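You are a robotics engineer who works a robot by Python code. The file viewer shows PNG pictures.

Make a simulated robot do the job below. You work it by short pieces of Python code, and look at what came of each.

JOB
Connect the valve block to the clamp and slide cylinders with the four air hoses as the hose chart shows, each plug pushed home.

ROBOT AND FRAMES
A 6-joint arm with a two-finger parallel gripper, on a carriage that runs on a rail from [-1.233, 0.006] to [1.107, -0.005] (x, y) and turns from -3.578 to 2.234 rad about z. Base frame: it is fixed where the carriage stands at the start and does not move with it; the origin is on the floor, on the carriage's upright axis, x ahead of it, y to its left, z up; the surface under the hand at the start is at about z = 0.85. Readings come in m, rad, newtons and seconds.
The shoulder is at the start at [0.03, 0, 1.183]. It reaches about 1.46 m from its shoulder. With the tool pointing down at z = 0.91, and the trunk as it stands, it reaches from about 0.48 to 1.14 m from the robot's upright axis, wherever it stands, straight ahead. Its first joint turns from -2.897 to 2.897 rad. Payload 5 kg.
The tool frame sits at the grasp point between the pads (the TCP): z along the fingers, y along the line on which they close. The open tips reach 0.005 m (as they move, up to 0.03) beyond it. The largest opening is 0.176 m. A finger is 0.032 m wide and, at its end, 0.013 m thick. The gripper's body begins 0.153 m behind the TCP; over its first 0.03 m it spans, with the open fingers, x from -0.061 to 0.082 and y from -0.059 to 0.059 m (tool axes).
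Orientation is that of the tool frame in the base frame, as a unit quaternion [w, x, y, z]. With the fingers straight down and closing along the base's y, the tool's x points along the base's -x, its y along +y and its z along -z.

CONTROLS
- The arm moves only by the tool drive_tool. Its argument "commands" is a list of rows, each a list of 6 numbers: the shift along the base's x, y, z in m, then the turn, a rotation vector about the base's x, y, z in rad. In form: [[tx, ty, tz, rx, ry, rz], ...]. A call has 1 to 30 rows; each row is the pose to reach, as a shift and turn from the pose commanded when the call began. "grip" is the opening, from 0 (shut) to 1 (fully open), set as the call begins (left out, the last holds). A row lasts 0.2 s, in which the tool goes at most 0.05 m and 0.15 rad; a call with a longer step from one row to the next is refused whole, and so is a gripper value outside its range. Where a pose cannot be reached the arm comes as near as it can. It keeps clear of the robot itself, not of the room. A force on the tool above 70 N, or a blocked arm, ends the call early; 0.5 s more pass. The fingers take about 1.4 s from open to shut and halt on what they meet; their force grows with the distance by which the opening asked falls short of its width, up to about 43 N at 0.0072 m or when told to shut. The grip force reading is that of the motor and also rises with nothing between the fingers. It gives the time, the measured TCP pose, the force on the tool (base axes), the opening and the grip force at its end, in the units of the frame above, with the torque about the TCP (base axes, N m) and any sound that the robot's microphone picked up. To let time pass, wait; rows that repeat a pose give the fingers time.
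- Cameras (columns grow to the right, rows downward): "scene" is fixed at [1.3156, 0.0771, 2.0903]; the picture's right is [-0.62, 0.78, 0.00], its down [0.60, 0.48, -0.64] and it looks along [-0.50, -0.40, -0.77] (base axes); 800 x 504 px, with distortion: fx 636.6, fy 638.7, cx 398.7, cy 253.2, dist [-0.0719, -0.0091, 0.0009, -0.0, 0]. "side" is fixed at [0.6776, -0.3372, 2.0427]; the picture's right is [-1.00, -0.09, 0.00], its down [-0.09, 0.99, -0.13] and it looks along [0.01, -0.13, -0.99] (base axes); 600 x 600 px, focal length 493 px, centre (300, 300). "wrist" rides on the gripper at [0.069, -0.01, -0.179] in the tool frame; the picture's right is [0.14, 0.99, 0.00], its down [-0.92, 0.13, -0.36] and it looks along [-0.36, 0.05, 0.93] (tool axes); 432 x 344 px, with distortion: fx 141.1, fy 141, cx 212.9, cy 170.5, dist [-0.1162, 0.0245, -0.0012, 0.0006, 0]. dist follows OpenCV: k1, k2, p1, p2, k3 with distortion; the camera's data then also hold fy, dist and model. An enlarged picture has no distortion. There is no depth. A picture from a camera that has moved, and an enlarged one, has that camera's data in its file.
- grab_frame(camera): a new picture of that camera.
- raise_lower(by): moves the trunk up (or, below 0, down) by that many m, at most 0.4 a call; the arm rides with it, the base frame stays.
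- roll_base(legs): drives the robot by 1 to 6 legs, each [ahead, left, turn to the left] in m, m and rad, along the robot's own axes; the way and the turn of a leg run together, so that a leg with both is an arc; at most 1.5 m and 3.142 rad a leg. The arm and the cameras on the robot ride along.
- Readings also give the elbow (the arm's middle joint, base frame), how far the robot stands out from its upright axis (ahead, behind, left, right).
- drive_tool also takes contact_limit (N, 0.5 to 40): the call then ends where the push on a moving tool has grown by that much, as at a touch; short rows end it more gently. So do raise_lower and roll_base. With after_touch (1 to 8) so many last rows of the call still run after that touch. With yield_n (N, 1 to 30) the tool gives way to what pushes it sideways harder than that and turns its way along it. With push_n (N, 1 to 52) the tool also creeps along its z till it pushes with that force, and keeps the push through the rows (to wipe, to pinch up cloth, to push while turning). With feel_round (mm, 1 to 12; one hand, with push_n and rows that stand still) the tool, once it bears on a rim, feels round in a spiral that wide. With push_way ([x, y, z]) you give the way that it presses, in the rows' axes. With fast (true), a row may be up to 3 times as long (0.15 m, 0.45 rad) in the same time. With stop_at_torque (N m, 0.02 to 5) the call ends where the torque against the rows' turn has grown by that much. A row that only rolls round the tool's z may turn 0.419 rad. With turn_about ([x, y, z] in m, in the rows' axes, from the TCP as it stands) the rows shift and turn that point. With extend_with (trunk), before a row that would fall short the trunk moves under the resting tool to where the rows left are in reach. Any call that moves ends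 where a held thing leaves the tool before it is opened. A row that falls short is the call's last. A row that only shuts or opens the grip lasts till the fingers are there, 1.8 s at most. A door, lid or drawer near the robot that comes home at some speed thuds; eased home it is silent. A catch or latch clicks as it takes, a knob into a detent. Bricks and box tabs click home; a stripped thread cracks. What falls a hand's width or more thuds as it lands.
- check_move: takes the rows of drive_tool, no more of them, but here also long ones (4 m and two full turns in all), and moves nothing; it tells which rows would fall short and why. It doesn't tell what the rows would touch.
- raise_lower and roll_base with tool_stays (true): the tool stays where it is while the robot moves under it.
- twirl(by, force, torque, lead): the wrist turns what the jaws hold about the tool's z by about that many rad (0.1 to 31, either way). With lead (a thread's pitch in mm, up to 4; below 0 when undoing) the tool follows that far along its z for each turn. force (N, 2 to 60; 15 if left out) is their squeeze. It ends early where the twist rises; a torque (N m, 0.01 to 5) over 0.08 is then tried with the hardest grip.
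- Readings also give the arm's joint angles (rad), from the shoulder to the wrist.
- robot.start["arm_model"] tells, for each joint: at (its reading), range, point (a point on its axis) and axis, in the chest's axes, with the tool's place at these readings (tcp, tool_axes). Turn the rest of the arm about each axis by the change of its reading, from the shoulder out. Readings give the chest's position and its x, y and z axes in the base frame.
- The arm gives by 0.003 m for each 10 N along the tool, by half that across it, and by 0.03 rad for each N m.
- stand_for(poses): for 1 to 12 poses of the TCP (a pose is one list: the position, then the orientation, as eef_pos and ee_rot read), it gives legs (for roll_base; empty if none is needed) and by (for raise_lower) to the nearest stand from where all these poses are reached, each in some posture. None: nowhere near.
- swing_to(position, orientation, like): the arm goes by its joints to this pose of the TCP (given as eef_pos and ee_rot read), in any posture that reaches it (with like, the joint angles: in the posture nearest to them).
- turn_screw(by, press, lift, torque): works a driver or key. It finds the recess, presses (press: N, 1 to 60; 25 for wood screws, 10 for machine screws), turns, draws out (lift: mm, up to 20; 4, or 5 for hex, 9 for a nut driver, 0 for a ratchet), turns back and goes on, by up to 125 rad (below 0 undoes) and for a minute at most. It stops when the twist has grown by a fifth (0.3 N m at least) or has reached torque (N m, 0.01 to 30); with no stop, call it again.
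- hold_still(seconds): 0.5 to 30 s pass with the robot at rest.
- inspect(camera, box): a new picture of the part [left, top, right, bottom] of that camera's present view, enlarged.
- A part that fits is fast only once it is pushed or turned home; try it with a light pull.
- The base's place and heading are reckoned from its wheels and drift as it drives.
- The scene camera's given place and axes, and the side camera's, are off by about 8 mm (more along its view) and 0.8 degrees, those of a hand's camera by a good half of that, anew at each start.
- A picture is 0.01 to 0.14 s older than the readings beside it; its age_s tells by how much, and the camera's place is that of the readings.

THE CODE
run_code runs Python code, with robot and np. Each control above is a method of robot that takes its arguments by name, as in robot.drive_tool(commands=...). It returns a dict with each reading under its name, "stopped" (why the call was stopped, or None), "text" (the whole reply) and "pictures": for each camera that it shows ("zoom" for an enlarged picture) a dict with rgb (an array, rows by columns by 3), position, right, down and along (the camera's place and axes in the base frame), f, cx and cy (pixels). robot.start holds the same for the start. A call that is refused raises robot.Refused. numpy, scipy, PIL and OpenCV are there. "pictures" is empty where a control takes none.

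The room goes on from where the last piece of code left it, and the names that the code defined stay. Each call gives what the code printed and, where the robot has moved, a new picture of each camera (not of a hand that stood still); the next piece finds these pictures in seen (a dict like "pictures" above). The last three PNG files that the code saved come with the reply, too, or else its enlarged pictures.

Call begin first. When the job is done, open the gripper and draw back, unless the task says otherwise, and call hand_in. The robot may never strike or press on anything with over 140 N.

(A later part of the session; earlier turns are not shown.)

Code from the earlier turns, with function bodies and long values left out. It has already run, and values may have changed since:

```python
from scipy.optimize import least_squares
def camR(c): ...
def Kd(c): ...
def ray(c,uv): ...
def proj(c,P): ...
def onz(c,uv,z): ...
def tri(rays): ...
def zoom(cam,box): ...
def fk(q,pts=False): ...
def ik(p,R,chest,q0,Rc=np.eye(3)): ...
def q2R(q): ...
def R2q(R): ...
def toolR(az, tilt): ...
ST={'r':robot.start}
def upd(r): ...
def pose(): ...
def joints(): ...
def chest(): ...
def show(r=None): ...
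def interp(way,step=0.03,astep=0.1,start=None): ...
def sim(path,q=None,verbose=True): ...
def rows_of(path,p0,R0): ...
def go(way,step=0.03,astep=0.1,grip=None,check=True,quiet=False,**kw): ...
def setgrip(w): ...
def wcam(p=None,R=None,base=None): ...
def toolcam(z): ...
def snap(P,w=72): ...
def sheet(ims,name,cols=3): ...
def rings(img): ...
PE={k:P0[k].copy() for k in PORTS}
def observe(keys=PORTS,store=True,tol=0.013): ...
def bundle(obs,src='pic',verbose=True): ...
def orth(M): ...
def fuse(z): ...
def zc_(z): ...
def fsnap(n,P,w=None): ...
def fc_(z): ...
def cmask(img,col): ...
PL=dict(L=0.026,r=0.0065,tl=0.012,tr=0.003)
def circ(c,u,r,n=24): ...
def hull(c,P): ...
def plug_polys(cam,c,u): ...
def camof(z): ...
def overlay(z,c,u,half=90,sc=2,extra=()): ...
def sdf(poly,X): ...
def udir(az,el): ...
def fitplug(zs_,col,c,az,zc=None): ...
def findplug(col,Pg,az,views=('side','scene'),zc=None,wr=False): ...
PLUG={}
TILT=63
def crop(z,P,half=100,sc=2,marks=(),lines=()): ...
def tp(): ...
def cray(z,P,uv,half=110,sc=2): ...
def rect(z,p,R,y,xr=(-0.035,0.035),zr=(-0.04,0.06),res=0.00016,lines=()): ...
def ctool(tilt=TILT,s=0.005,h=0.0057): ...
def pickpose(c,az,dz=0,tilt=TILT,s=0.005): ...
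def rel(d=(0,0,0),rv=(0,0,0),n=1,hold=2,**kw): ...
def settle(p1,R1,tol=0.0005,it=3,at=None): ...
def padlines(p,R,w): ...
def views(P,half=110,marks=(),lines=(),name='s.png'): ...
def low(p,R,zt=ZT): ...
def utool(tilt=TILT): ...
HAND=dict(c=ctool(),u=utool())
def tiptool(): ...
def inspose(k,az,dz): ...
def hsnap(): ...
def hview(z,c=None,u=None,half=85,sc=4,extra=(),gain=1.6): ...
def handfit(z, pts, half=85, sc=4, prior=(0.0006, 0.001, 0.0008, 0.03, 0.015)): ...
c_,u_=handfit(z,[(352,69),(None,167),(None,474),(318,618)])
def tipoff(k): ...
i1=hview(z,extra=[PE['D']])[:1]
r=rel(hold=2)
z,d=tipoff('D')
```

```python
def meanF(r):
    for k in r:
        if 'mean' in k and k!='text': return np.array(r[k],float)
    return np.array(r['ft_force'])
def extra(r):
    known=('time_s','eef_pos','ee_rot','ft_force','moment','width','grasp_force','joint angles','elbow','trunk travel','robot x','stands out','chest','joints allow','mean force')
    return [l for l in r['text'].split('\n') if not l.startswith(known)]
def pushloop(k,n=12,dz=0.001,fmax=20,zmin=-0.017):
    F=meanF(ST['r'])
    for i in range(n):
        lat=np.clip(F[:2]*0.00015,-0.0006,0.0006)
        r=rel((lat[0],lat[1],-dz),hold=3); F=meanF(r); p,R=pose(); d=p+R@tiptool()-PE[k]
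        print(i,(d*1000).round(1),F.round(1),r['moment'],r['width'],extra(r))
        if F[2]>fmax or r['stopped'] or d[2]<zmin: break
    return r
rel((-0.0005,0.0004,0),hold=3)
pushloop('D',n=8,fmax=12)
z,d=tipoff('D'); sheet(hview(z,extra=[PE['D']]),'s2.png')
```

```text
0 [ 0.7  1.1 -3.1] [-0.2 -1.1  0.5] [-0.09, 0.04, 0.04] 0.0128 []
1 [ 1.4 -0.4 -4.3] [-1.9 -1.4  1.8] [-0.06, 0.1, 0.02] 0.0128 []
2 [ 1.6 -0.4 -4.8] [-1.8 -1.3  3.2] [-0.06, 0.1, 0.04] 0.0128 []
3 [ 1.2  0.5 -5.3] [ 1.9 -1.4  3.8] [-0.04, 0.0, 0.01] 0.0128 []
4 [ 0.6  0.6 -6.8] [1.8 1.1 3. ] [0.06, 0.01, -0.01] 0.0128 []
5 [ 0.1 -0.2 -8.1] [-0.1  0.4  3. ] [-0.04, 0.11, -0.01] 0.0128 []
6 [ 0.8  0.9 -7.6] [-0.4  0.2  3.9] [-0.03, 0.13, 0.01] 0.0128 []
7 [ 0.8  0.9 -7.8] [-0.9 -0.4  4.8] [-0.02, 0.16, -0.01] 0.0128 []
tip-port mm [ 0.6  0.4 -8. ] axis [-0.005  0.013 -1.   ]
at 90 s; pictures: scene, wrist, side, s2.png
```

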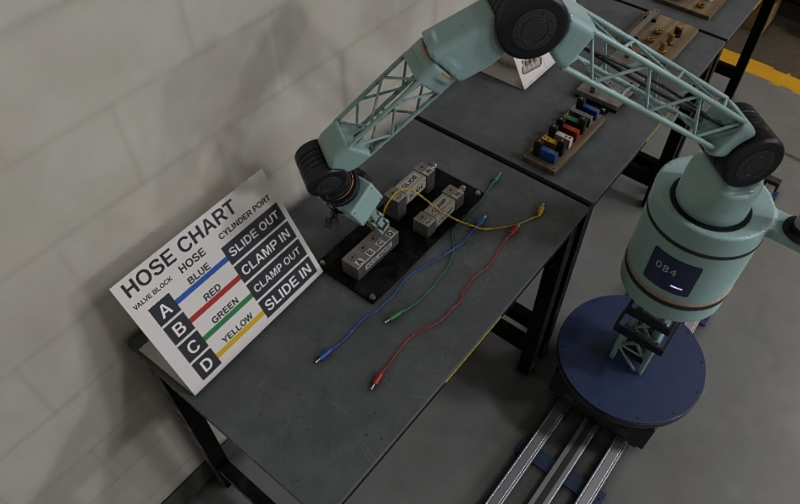

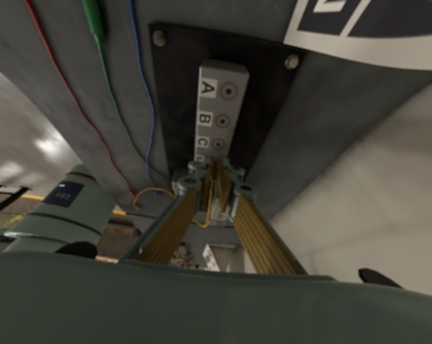

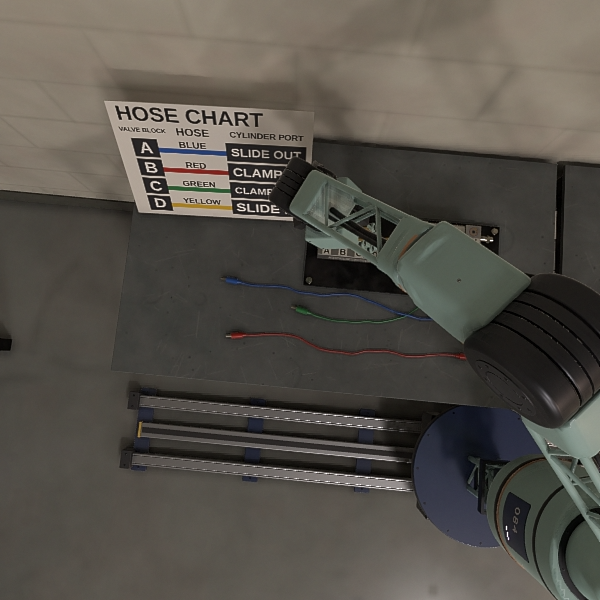

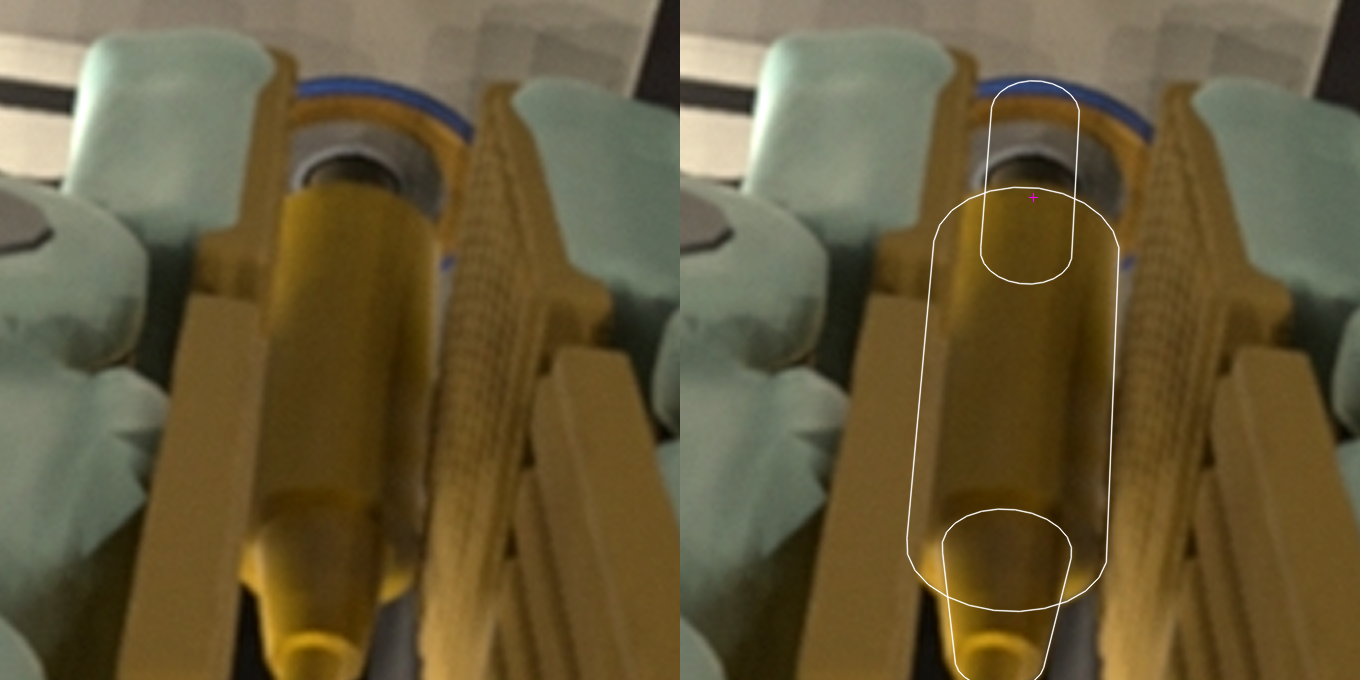

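```python
pushloop('D',n=16,fmax=22)
z,d=tipoff('D'); sheet(hview(z,extra=[PE['D']]),'s3.png')
```

```text
0 [-0.2  0.8 -8.8] [0.  0.8 7. ] [0.07, 0.14, 0.0] 0.0128 []
1 [ 0.3 -0.4 -9.7] [-0.3  3.6  9. ] [0.2, 0.24, -0.05] 0.0128 []
2 [  0.2  -0.3 -10. ] [-1.6 -0.1 10.1] [-0.02, 0.33, 0.04] 0.0128 []
3 [  0.7  -0.5 -11. ] [-0.1  1.1 12.1] [0.04, 0.27, 0.0] 0.0128 []
4 [  0.6  -0.5 -11.3] [-0.6 -1.9 12.1] [-0.06, 0.26, 0.06] 0.0128 []
5 [  1.7   0.5 -13.9] [-0.   1.   9.5] [0.03, 0.18, -0.03] 0.0128 []
6 [  1.7   0.5 -14.3] [1.8 0.3 8.6] [0.01, 0.1, 0.01] 0.0128 ['heard: snap']
7 [  1.1  -0.2 -13.9] [ 0.6  1.6 10. ] [0.05, 0.16, -0.06] 0.0128 []
8 [  1.1  -0.2 -14. ] [ 0.5  1.8 13.1] [0.07, 0.22, -0.08] 0.0128 []
9 [  1.   -0.1 -13.9] [-1.8  0.4 15.5] [0.0, 0.35, -0.01] 0.0128 []
10 [  1.   -0.2 -13.9] [-2.8 -0.3 18.3] [0.01, 0.42, -0.05] 0.0128 []
11 [  1.  -0. -14.] [-1.8 -2.2 21.1] [-0.07, 0.43, 0.03] 0.0128 []
12 [  0.1   1.9 -14.4] [-2.2 -2.6 25.9] [-0.08, 0.53, 0.03] 0.0128 []
tip-port mm [ -0.6   1.4 -14.5] axis [-0.017  0.015 -1.   ]
at 102 s; pictures: scene, wrist, side, s3.png
```

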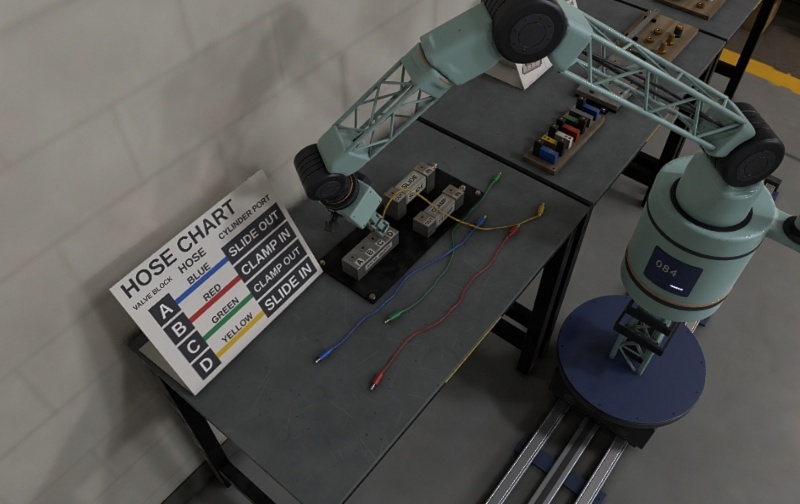

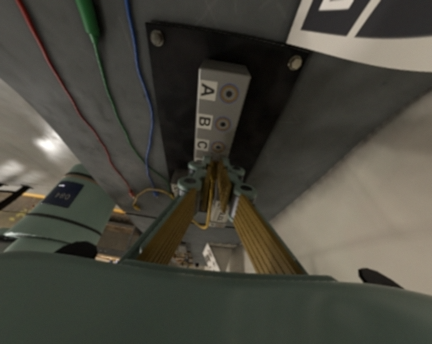

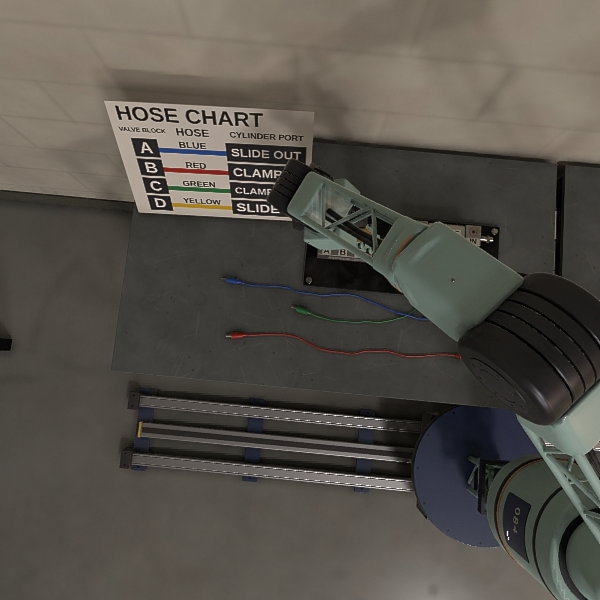

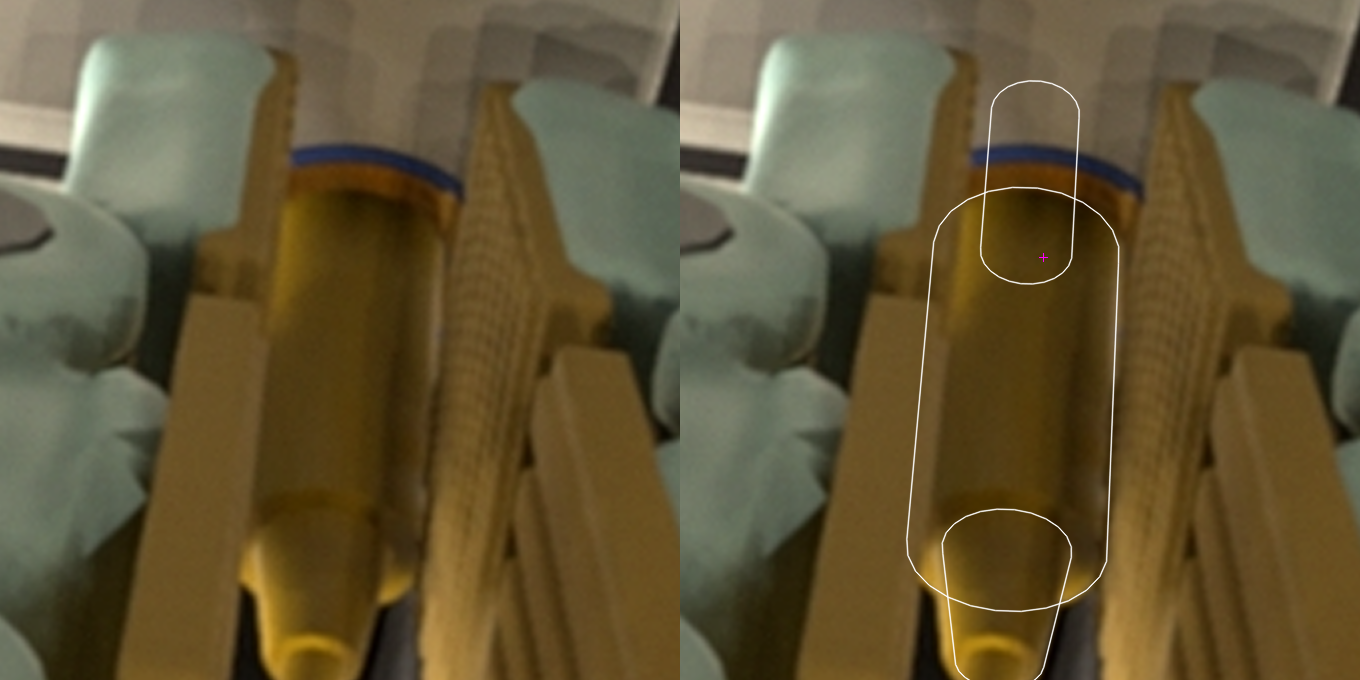

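```python
def toforce(k,Ft,n=14,tol=0.9):
    F=meanF(ST['r'])
    for i in range(n):
        lat=np.clip(F[:2]*0.00015,-0.0006,0.0006); dz=np.clip((F[2]-Ft)*0.00025,-0.001,0.002 if F[2]>6 else 0.0007)
        r=rel((lat[0],lat[1],dz),hold=3); F=meanF(r); p,R=pose(); d=p+R@tiptool()-PE[k]
        print(' ',i,(d*1000).round(1),F.round(1),extra(r))
        if abs(F[2]-Ft)<tol or d[2]>-0.0118: break
    return d,F
toforce('D',-3.0)
toforce('D',3.0)
```

```text
0 [  0.2   1.9 -14.5] [-0.5 -1.4 18.4] []
  1 [  0.3   1.8 -14.6] [-0.7  1.2 13. ] []
  2 [  0.7   1.5 -14.4] [ 2.8 -0.6  4.6] []
  3 [  0.5   1.5 -14.3] [1.8 1.2 4.8] []
  4 [  0.5   1.5 -14.4] [1.8 2.2 2.9] []
  5 [  0.5   1.4 -14.4] [ 0.8  0.4 -0. ] []
  6 [  0.6   1.5 -14.4] [ 0.5  0.2 -2.7] []
  0 [  0.6   1.4 -14.4] [-0.   0.3 -0.6] []
  1 [  0.6   1.5 -14.4] [ 1.1 -2.   4.7] []
  2 [  0.5   1.6 -14.4] [-1.  -0.4  5.3] []
  3 [  0.7   1.6 -14.4] [-1.2  0.5  2.9] []
at 112 s; pictures: scene, wrist, side
```

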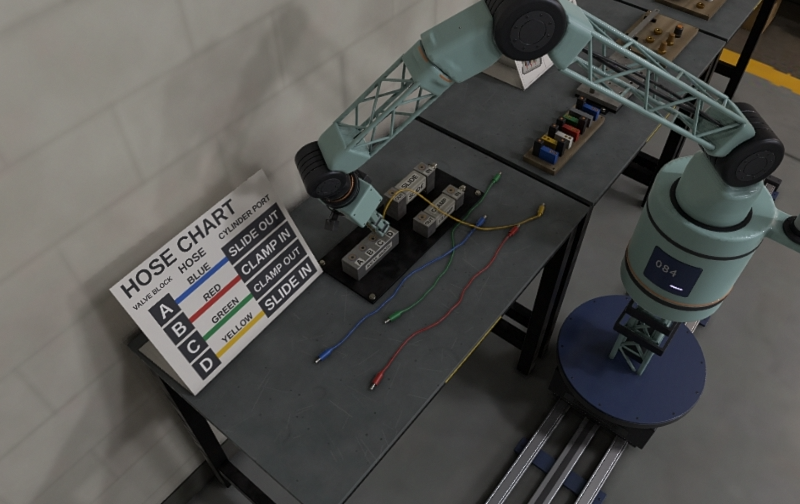

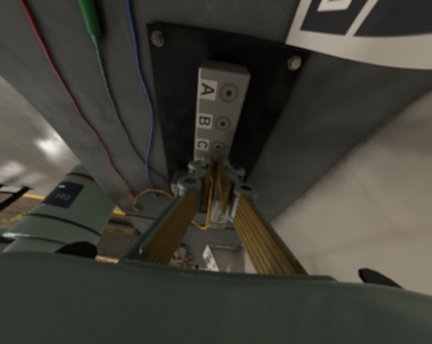

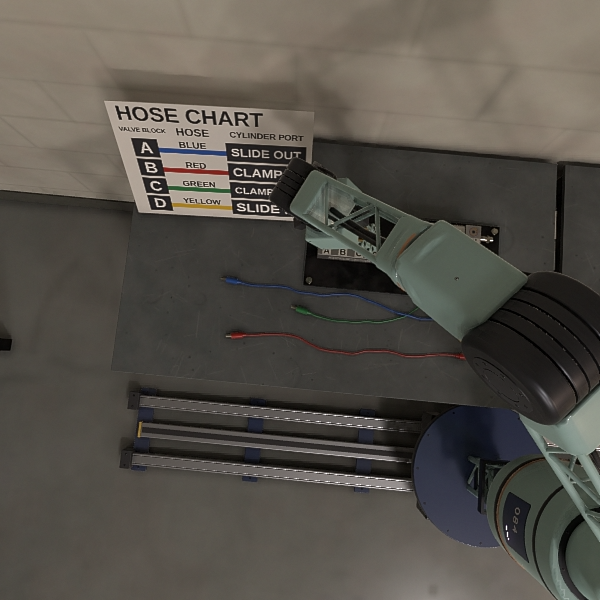

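```python
def release(w=0.022,back=0.06):
    r=upd(robot.drive_tool(commands=[[0]*6]*3,grip=w/0.176)); print('open',r['width'],meanF(r),extra(r))
    p,R=pose(); h=R[:,0].copy();h[2]=0;h/=np.linalg.norm(h); d=(h*0.7+np.array([0,0,0.7]))*back
    r=rel(d,n=10,hold=0,contact_limit=4); show(r); return r
release()
p,R=pose()
go([(p+[0.02,0.02,0.10],R),([0.60,-0.50,1.14],toolR(30,0))])
zs1=zoom('side',[340,200,560,420]); zc1=zoom('scene',[330,140,580,300])
```

```text
open 0.0216 [-0.23  0.22  1.1 ] []
t 115.6 p [0.5844, -0.6199, 0.9812] F [-0.3, 0.2, -0.2] M [0.01, 0.0, -0.01] w 0.0216 gf 0.1 q [0.717, 0.93, 0.0, 1.314, -0.326, 1.293, 2.578]  
   >> joints allow a turn about the tool's z of: [0.349, -5.585]
t 118.4 p [0.6027, -0.4993, 1.141] F [0.4, 0.3, -0.5] M [-0.01, 0.06, 0.01] w 0.0216 gf 0.1 q [0.716, 0.515, 0.0, 1.714, -0.009, 0.908, 1.913]  
   >> joints allow a turn about the tool's z of: [1.047, -4.887]
at 118 s; pictures: scene, wrist, side, 262_zoom.png, 263_zoom.png
```

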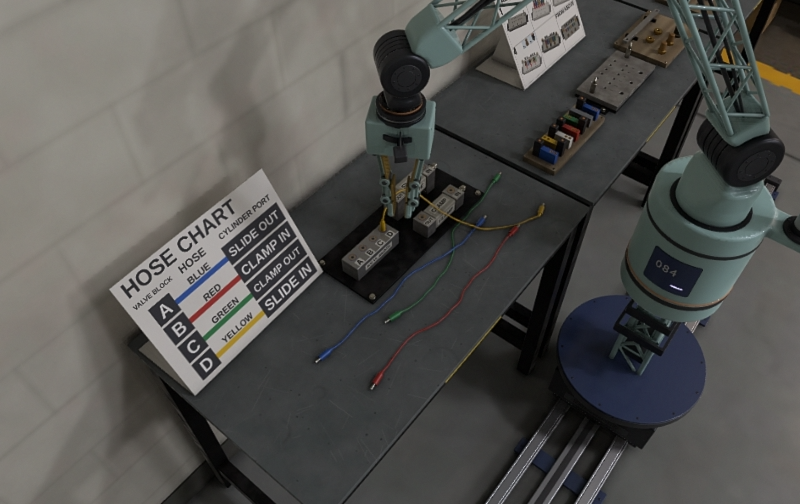

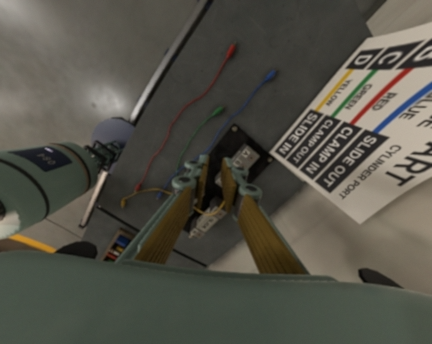

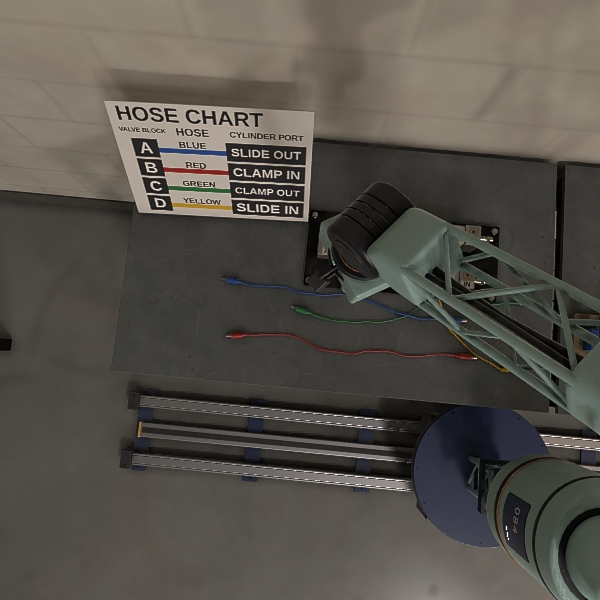

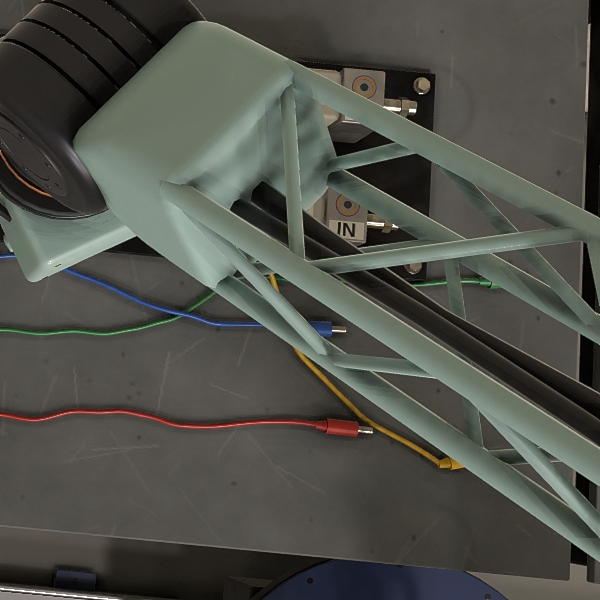

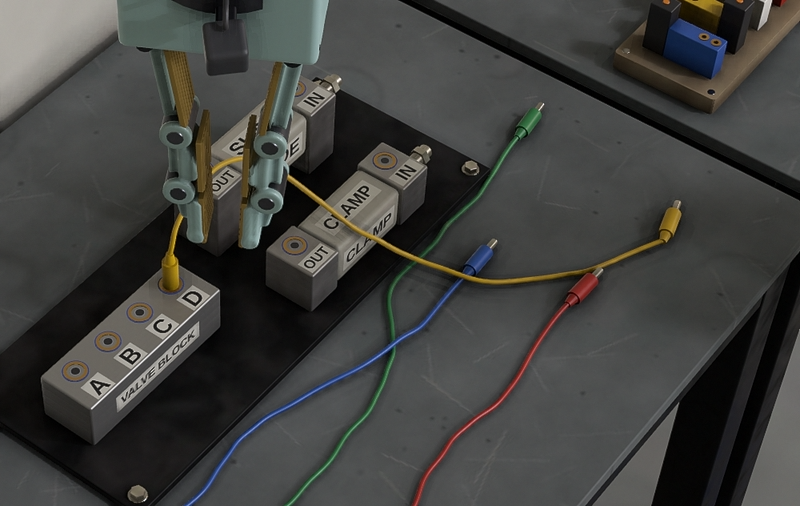

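```python
zc1['n']='scene'
Pg=onz(fc_(zc1),(671,222),0.857); print(Pg, onz(fc_(zc1),(678,203),0.857))
way=[([0.45,-0.46,1.16],toolR(105,0)),([0.27,-0.46,1.10],toolR(180,0))]
sim(interp(way)); go(way,grip=0.06/0.176); rel(hold=2)
c,a,im=findplug('yellow',Pg,183,views=('scene',),zc=0.8568,wr=True); sheet(im,'s.png')
PLUG['y2']=(c,a)
way=[pickpose(c,a,0.14,tilt=45),pickpose(c,a,0.08),pickpose(c,a,0.0)]
sim(interp(way))
print(robot.check_move(commands=rows_of(way,*pose()))['text'])
```

```text
[ 0.1726 -0.3617  0.857 ] [ 0.1494 -0.3685  0.857 ]
sim n 28 err 0.0 jump 0.12 end [ 1.09  0.27  0.    2.27  0.    0.6  -1.09] min|j6| 0.6 lo [ 0.72  0.27  0.    1.74 -0.01  0.6  -1.09] hi [1.09 0.5  0.   2.27 0.   0.9  1.81]
t 124.7 p [0.2692, -0.4577, 1.0993] F [0.1, 0.4, 0.1] M [-0.03, -0.03, 0.0] w 0.0597 gf 0.1 q [1.086, 0.272, 0.0, 2.278, -0.012, 0.593, -1.079]  
   >> joints allow a turn about the tool's z of: [4.014, -1.92]
yellow [ 0.1746 -0.3623  0.8569] [-0.9729 -0.2313  0.0006] az 193.4
sim n 16 err 0.0 jump 0.14 end [ 0.57  0.99  0.    2.31 -0.87  0.99  0.13] min|j6| 0.61 lo [ 0.57  0.28  0.    2.29 -0.87  0.61 -0.93] hi [ 1.03  0.99  0.    2.44 -0.16  1.07  0.13]
every row is in reach
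at 125 s; pictures: scene, wrist, side, s.png
```

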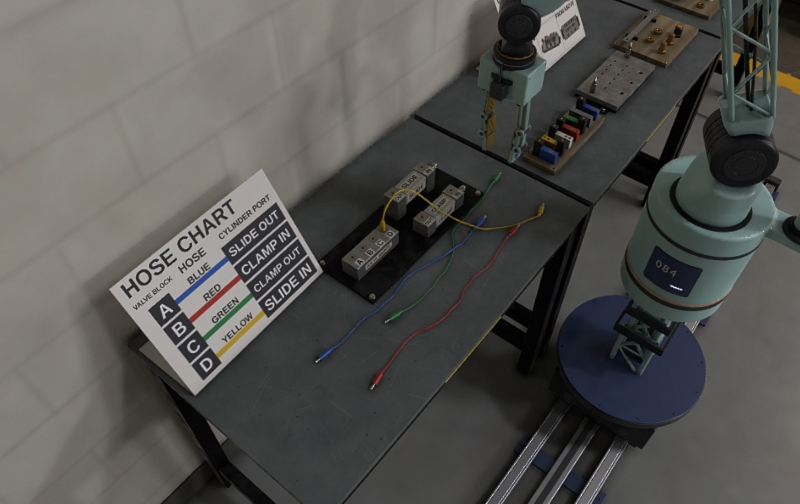

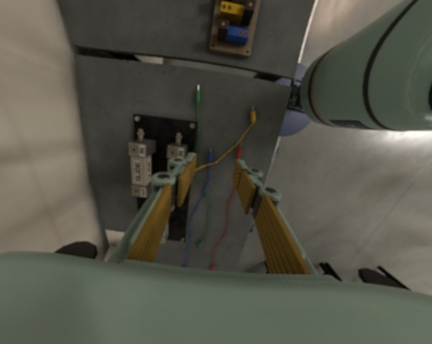

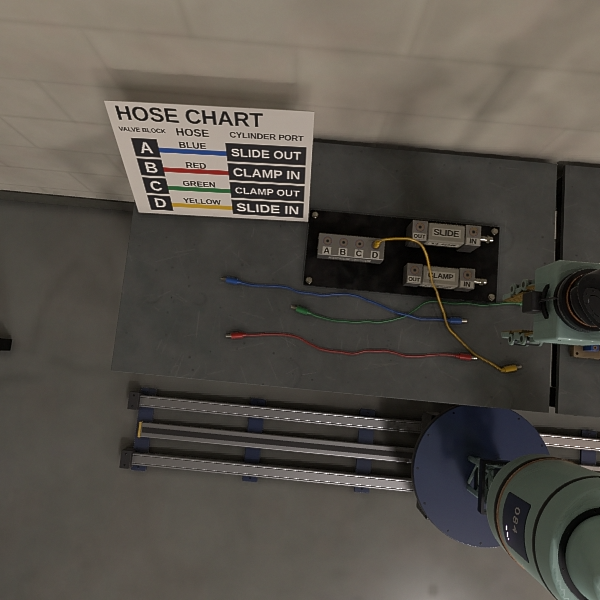

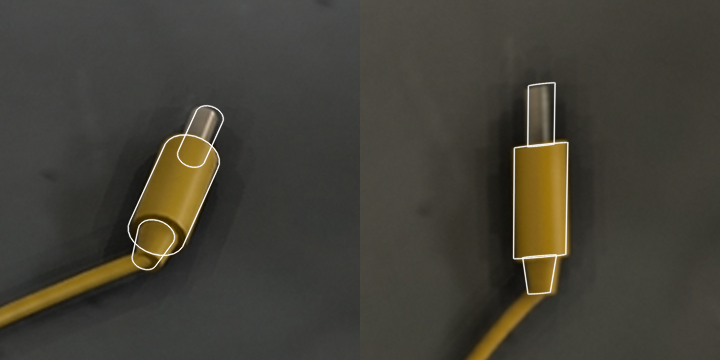

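```python
def approach(c,a,w=0.024,tilt=TILT):
    go([pickpose(c,a,0.03,tilt)],grip=w/0.176,step=0.015,quiet=True,contact_limit=6)
    go([pickpose(c,a,0.01,tilt)],step=0.005,quiet=True,contact_limit=4)
    return settle(*pickpose(c,a,0.01,tilt),tol=0.0009,it=2)
def touch():
    r=rel((0,0,-0.014),n=14,hold=0,contact_limit=2.5); print(r['stopped'])
    r=rel(hold=3); p,R=tp(); print('corner z',round(low(p,R,0.0283),4),meanF(r)); return p,R
c,a=PLUG['y2']
go([pickpose(c,a,0.14,tilt=45),pickpose(c,a,0.08)],grip=0.024/0.176)
approach(c,a); p,R=touch(); print('plug in tool',R.T@(c-p),ctool())
views(c,marks=[c]);
```

```text
t 128.6 p [0.1966, -0.3598, 0.9562] F [-0.2, -0.8, -1.0] M [0.02, 0.09, -0.06] w 0.0235 gf 0.0 q [0.572, 0.846, 0.0, 2.339, -0.819, 1.07, 0.033]  
   >> joints allow a turn about the tool's z of: [2.967, -2.967]
settled 2 [-0.2  0.6 -0.3] [ 0.002  0.007 -0.005]
stopped in row 14: the force on the tool changed by as much as was asked; the commanded pose now lies on the row's line, as far along as the tool got
corner z 0.8501 [-0.12 -0.33  0.07]
plug in tool [-0.0077 -0.0003  0.0296] [-0.0087  0.      0.0294]
at 138 s; pictures: scene, wrist, side, s.png
```

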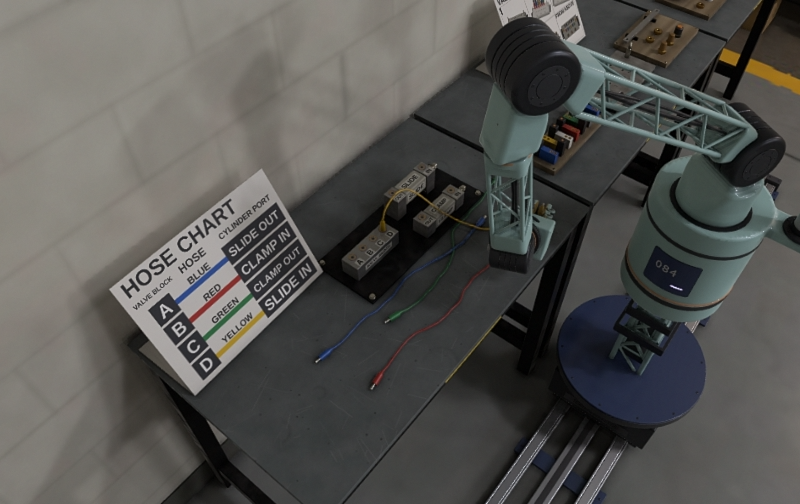

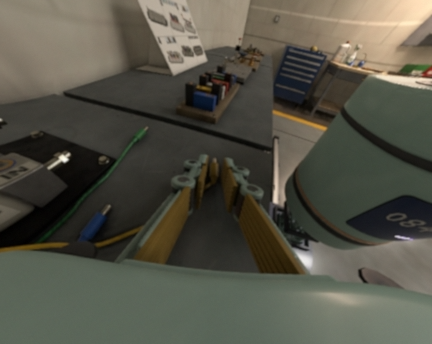

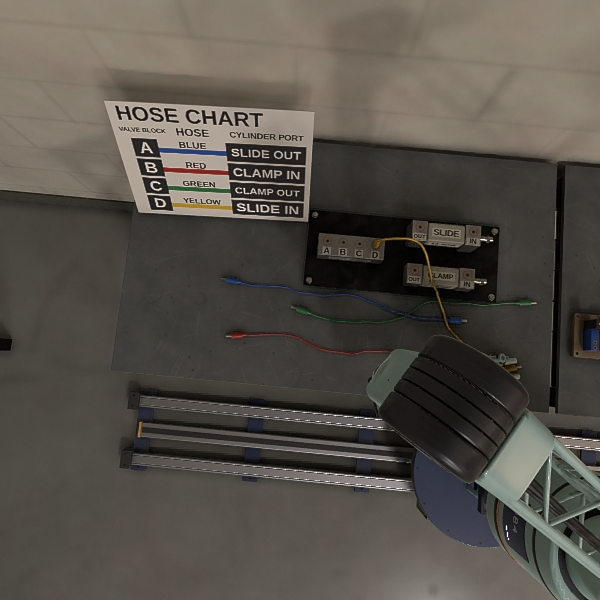

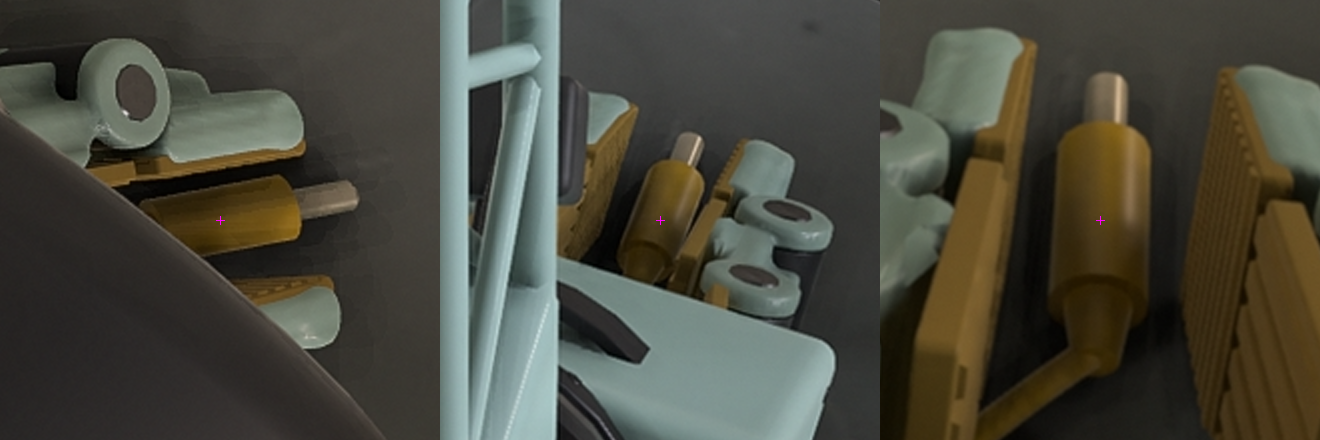

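```python
def grab():
    rel((0,0,0.0004),hold=1)
    r=upd(robot.drive_tool(commands=[[0]*6]*4,grip=0.0)); print('grab',r['width'],r['grasp_force'],meanF(r),extra(r))
    HAND.update(c=np.array([-0.0079,-0.0002,0.030]),u=utool())
    r=rel((0,0,0.025),n=5); print('lift',r['width'],meanF(r),extra(r))
grab()
z=hsnap(); i1=hview(z)
way=[([0.22,-0.42,1.0],toolR(190,50)),([0.21,-0.56,1.06],toolR(185,15)),([0.22,-0.70,1.06],toolR(180,-10))]
sim(interp(way)); go(way,step=0.02,astep=0.07); rel(hold=3)
z=hsnap(); sheet([i1[1],hview(z)[1]],'s4.png')
```

```text
grab 0.0129 43.0 [-0.18  0.02  0.14] []
lift 0.0 [-0.33  0.    0.5 ] []
sim n 16 err 0.0 jump 0.14 end [ 1.38  0.54  0.    1.89  0.27  0.69 -1.59] min|j6| 0.66 lo [ 0.6   0.44  0.    1.89 -0.85  0.66 -1.59] hi [1.38 0.87 0.   2.32 0.27 1.02 0.05]
t 142.6 p [0.1974, -0.3564, 0.9022] F [-0.8, 0.7, 1.1] M [-0.03, -0.16, 0.08] w 0.0 gf 32.4 q [0.56, 0.946, 0.0, 2.325, -0.857, 1.009, 0.117] STOP stopped in row 2: the held thing left the tool; the commanded pose is now the measured one
   >> joints allow a turn about the tool's z of: [2.793, -3.142]
   >> stopped in row 2: the held thing left the tool; the commanded pose is now the measured one
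at 143 s; pictures: scene, wrist, side, s4.png
```

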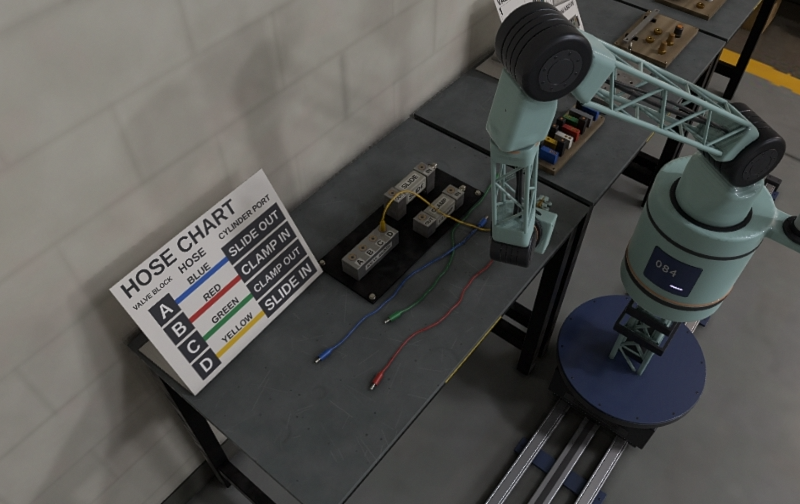

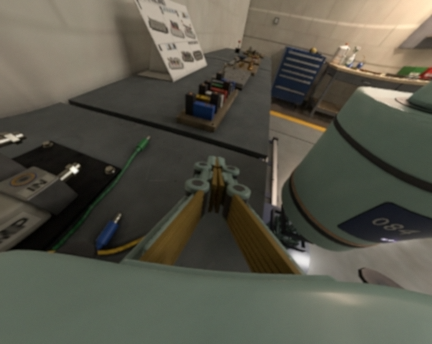

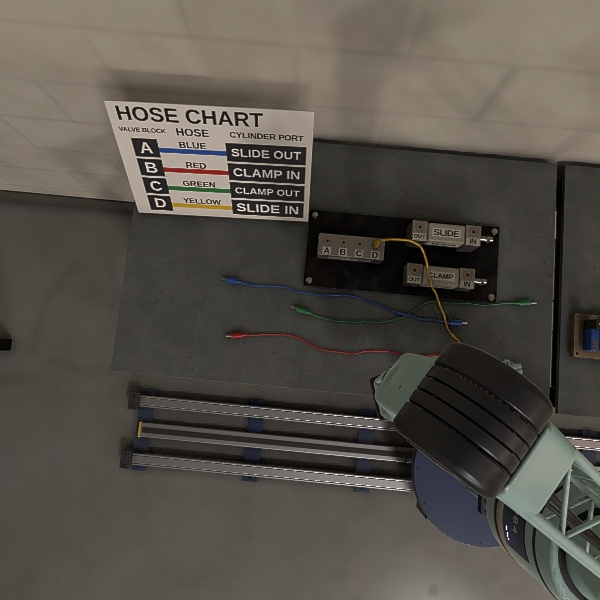

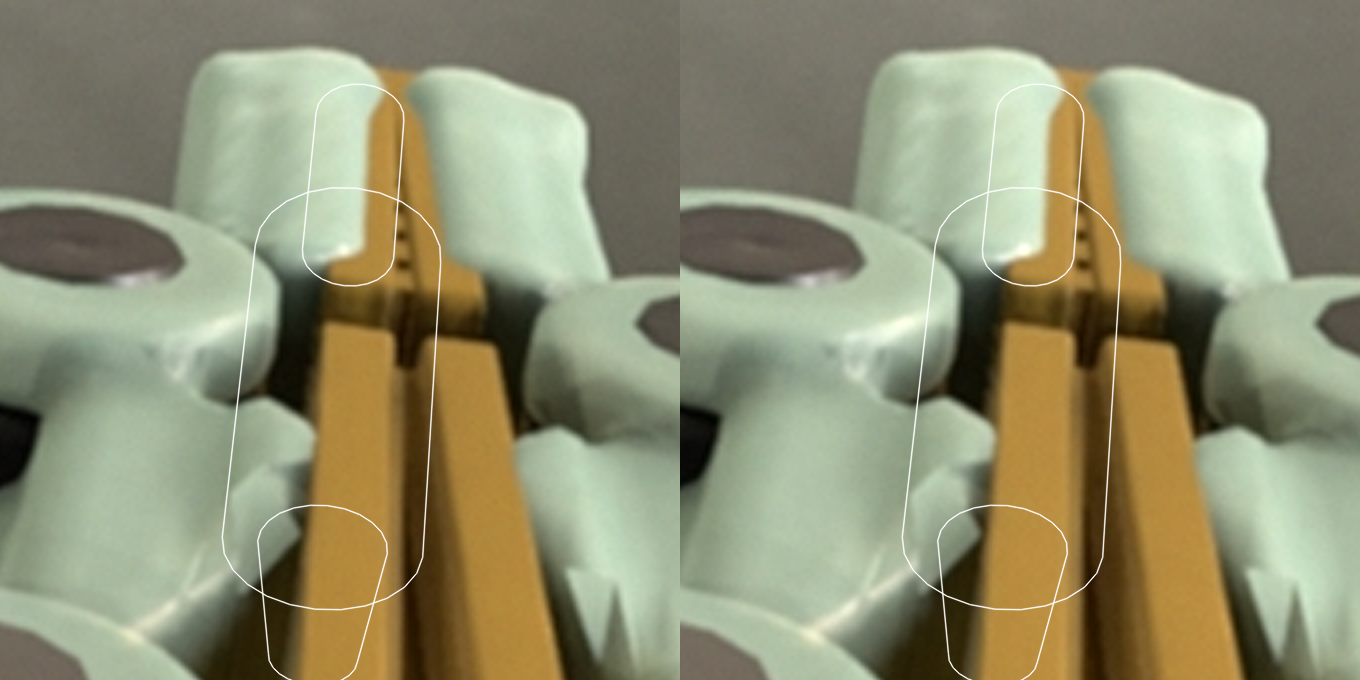

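```python
p,R=pose()
go([(p+[0,0,0.06],R),([0.22,-0.40,1.02],toolR(190,30)),([0.25,-0.45,1.08],toolR(180,0))],grip=0.06/0.176); rel(hold=2)
za=zoom('side',[420,270,560,410]); zb=zoom('scene',[440,170,590,264])
```

```text
t 146.9 p [0.2523, -0.4507, 1.0789] F [-1.2, 0.2, -0.3] M [0.04, 0.02, -0.01] w 0.0599 gf 0.1 q [1.115, 0.283, 0.0, 2.325, 0.003, 0.536, -1.115]  
   >> joints allow a turn about the tool's z of: [4.014, -1.92]
at 148 s; pictures: scene, wrist, side, 298_zoom.png, 299_zoom.png
```

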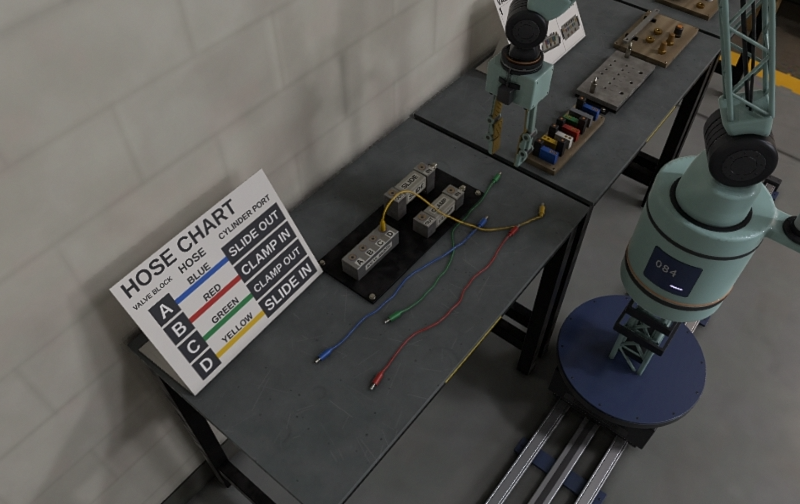

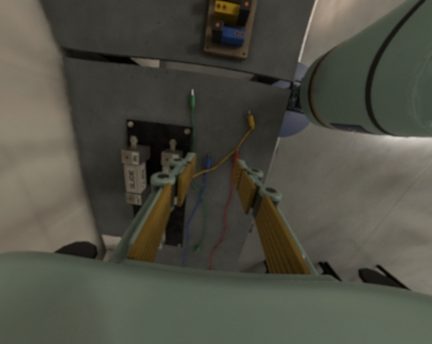

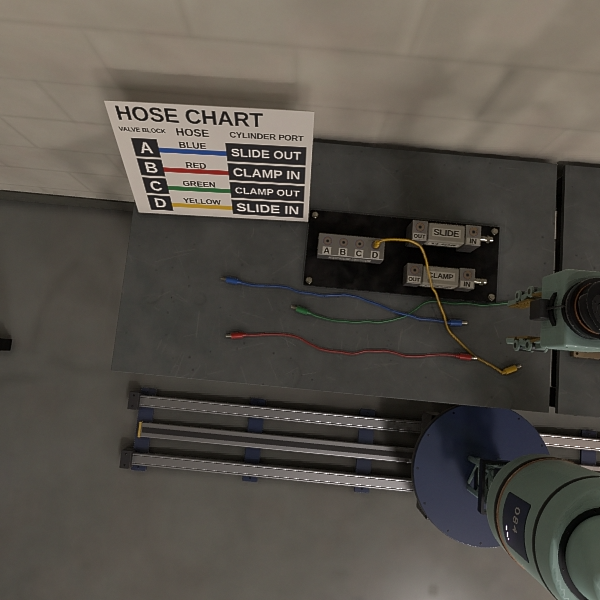

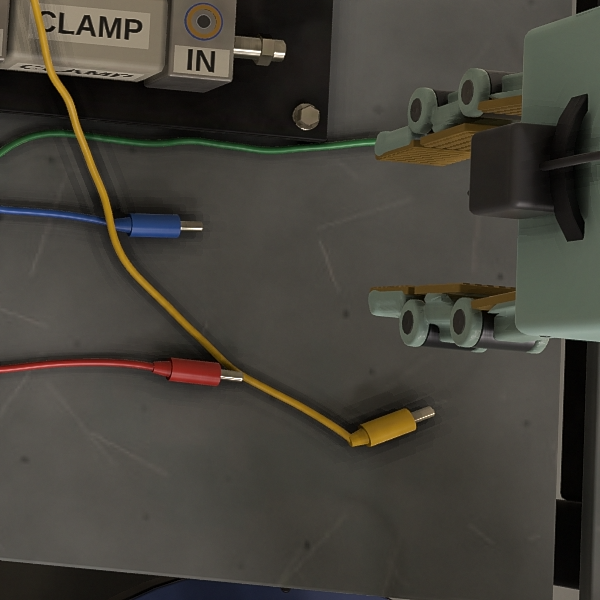

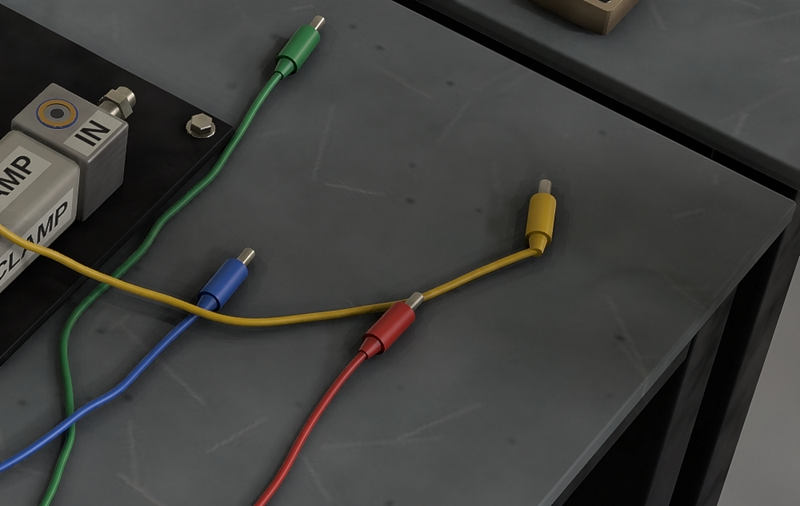

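```python
c,a,im=findplug('yellow',np.array([0.175,-0.363,0.857]),207,views=('scene','side'),zc=0.8568,wr=True)
way=[pickpose(c,a,0.14,tilt=45),pickpose(c,a,0.08),pickpose(c,a,0.0)]
sim(interp(way)); print(robot.check_move(commands=rows_of(way,*pose()))['text'])
go(way[:2],grip=0.024/0.176)
approach(c,a); p,R=touch(); print('plug in tool',R.T@(c-p),ctool())
HAND.update(c=np.array([-0.0079,-0.0002,0.030]),u=utool())
ims=[hview(hsnap(),half=100,sc=2)[1]]
for w in(0.016,0.0115,0.009):
    r=upd(robot.drive_tool(commands=[[0]*6]*4,grip=w/0.176)); print(r['width'],r['grasp_force'],meanF(r),extra(r))
    ims.append(hview(hsnap(),half=100,sc=2)[1])
sheet(ims,'s5.png',cols=4)
```

```text
yellow [ 0.1738 -0.3594  0.8569] [-0.9092 -0.4144  0.0407] az 204.5
sim n 16 err 0.0 jump 0.16 end [ 0.48  1.    0.    2.41 -1.05  0.95  0.26] min|j6| 0.54 lo [ 0.48  0.29  0.    2.34 -1.05  0.54 -0.97] hi [ 1.06  1.    0.    2.53 -0.16  1.01  0.26]
every row is in reach
t 150.8 p [0.1922, -0.3475, 0.9592] F [0.2, 1.0, -0.8] M [-0.05, 0.04, 0.12] w 0.024 gf 0.0 q [0.475, 0.85, 0.0, 2.452, -0.983, 1.014, 0.154]  
   >> joints allow a turn about the tool's z of: [2.793, -3.142]
settled 2 [-0.2  1.9 -0.4] [ 0.002 -0.002  0.001]
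stopped in row 13: the force on the tool changed by as much as was asked; the commanded pose now lies on the row's line, as far along as the tool got
corner z 0.8492 [0.1  0.13 0.42]
plug in tool [-0.0073  0.001   0.0284] [-0.0087  0.      0.0294]
0.0153 0.0 [-0.02  0.12  0.25] []
0.0131 6.9 [ 0.02 -0.1   0.01] []
0.0131 19.0 [-0.09  0.01  0.  ] []
at 164 s; pictures: scene, wrist, side, s5.png
```

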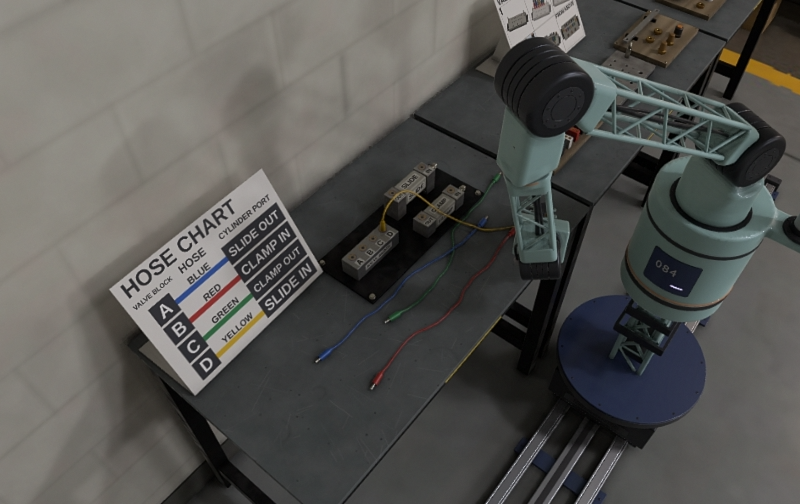

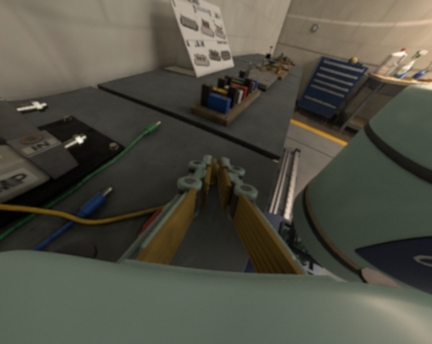

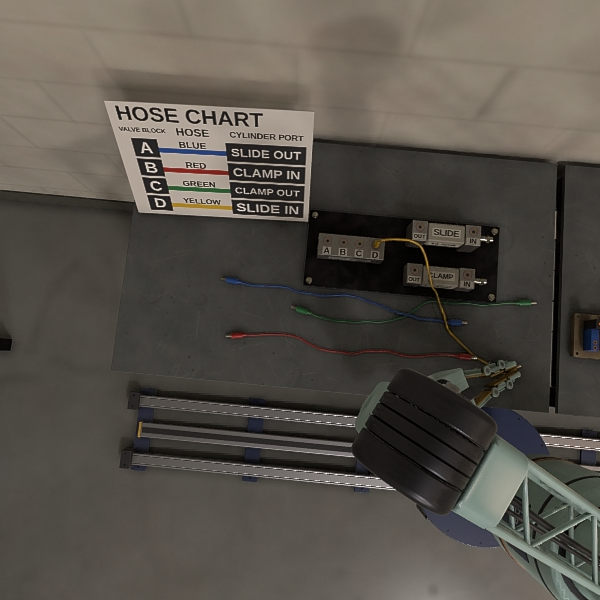

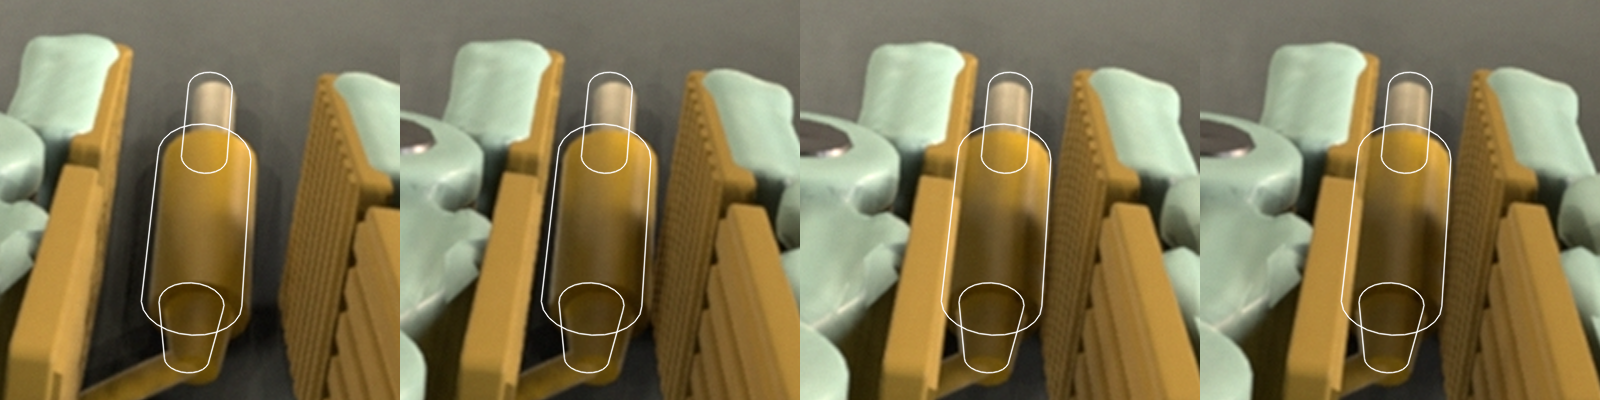

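```python
ims=[]
for dz in(0.003,0.004,0.008,0.01):
    r=rel((0,0,dz),n=3,hold=3); print(r['width'],r['grasp_force'],meanF(r),extra(r))
    ims.append(hview(hsnap(),half=100,sc=2)[1])
    if r['width']<0.012: break
sheet(ims,'s6.png',cols=4)
```

```text
0.0131 18.7 [-0.12 -0.12  0.24] []
0.0131 18.9 [ 0.04  0.24 -0.33] []
0.0131 18.8 [-0.25 -0.08 -0.08] []
0.0131 18.8 [-0.21 -0.13  0.11] []
at 169 s; pictures: scene, wrist, side, s6.png
```

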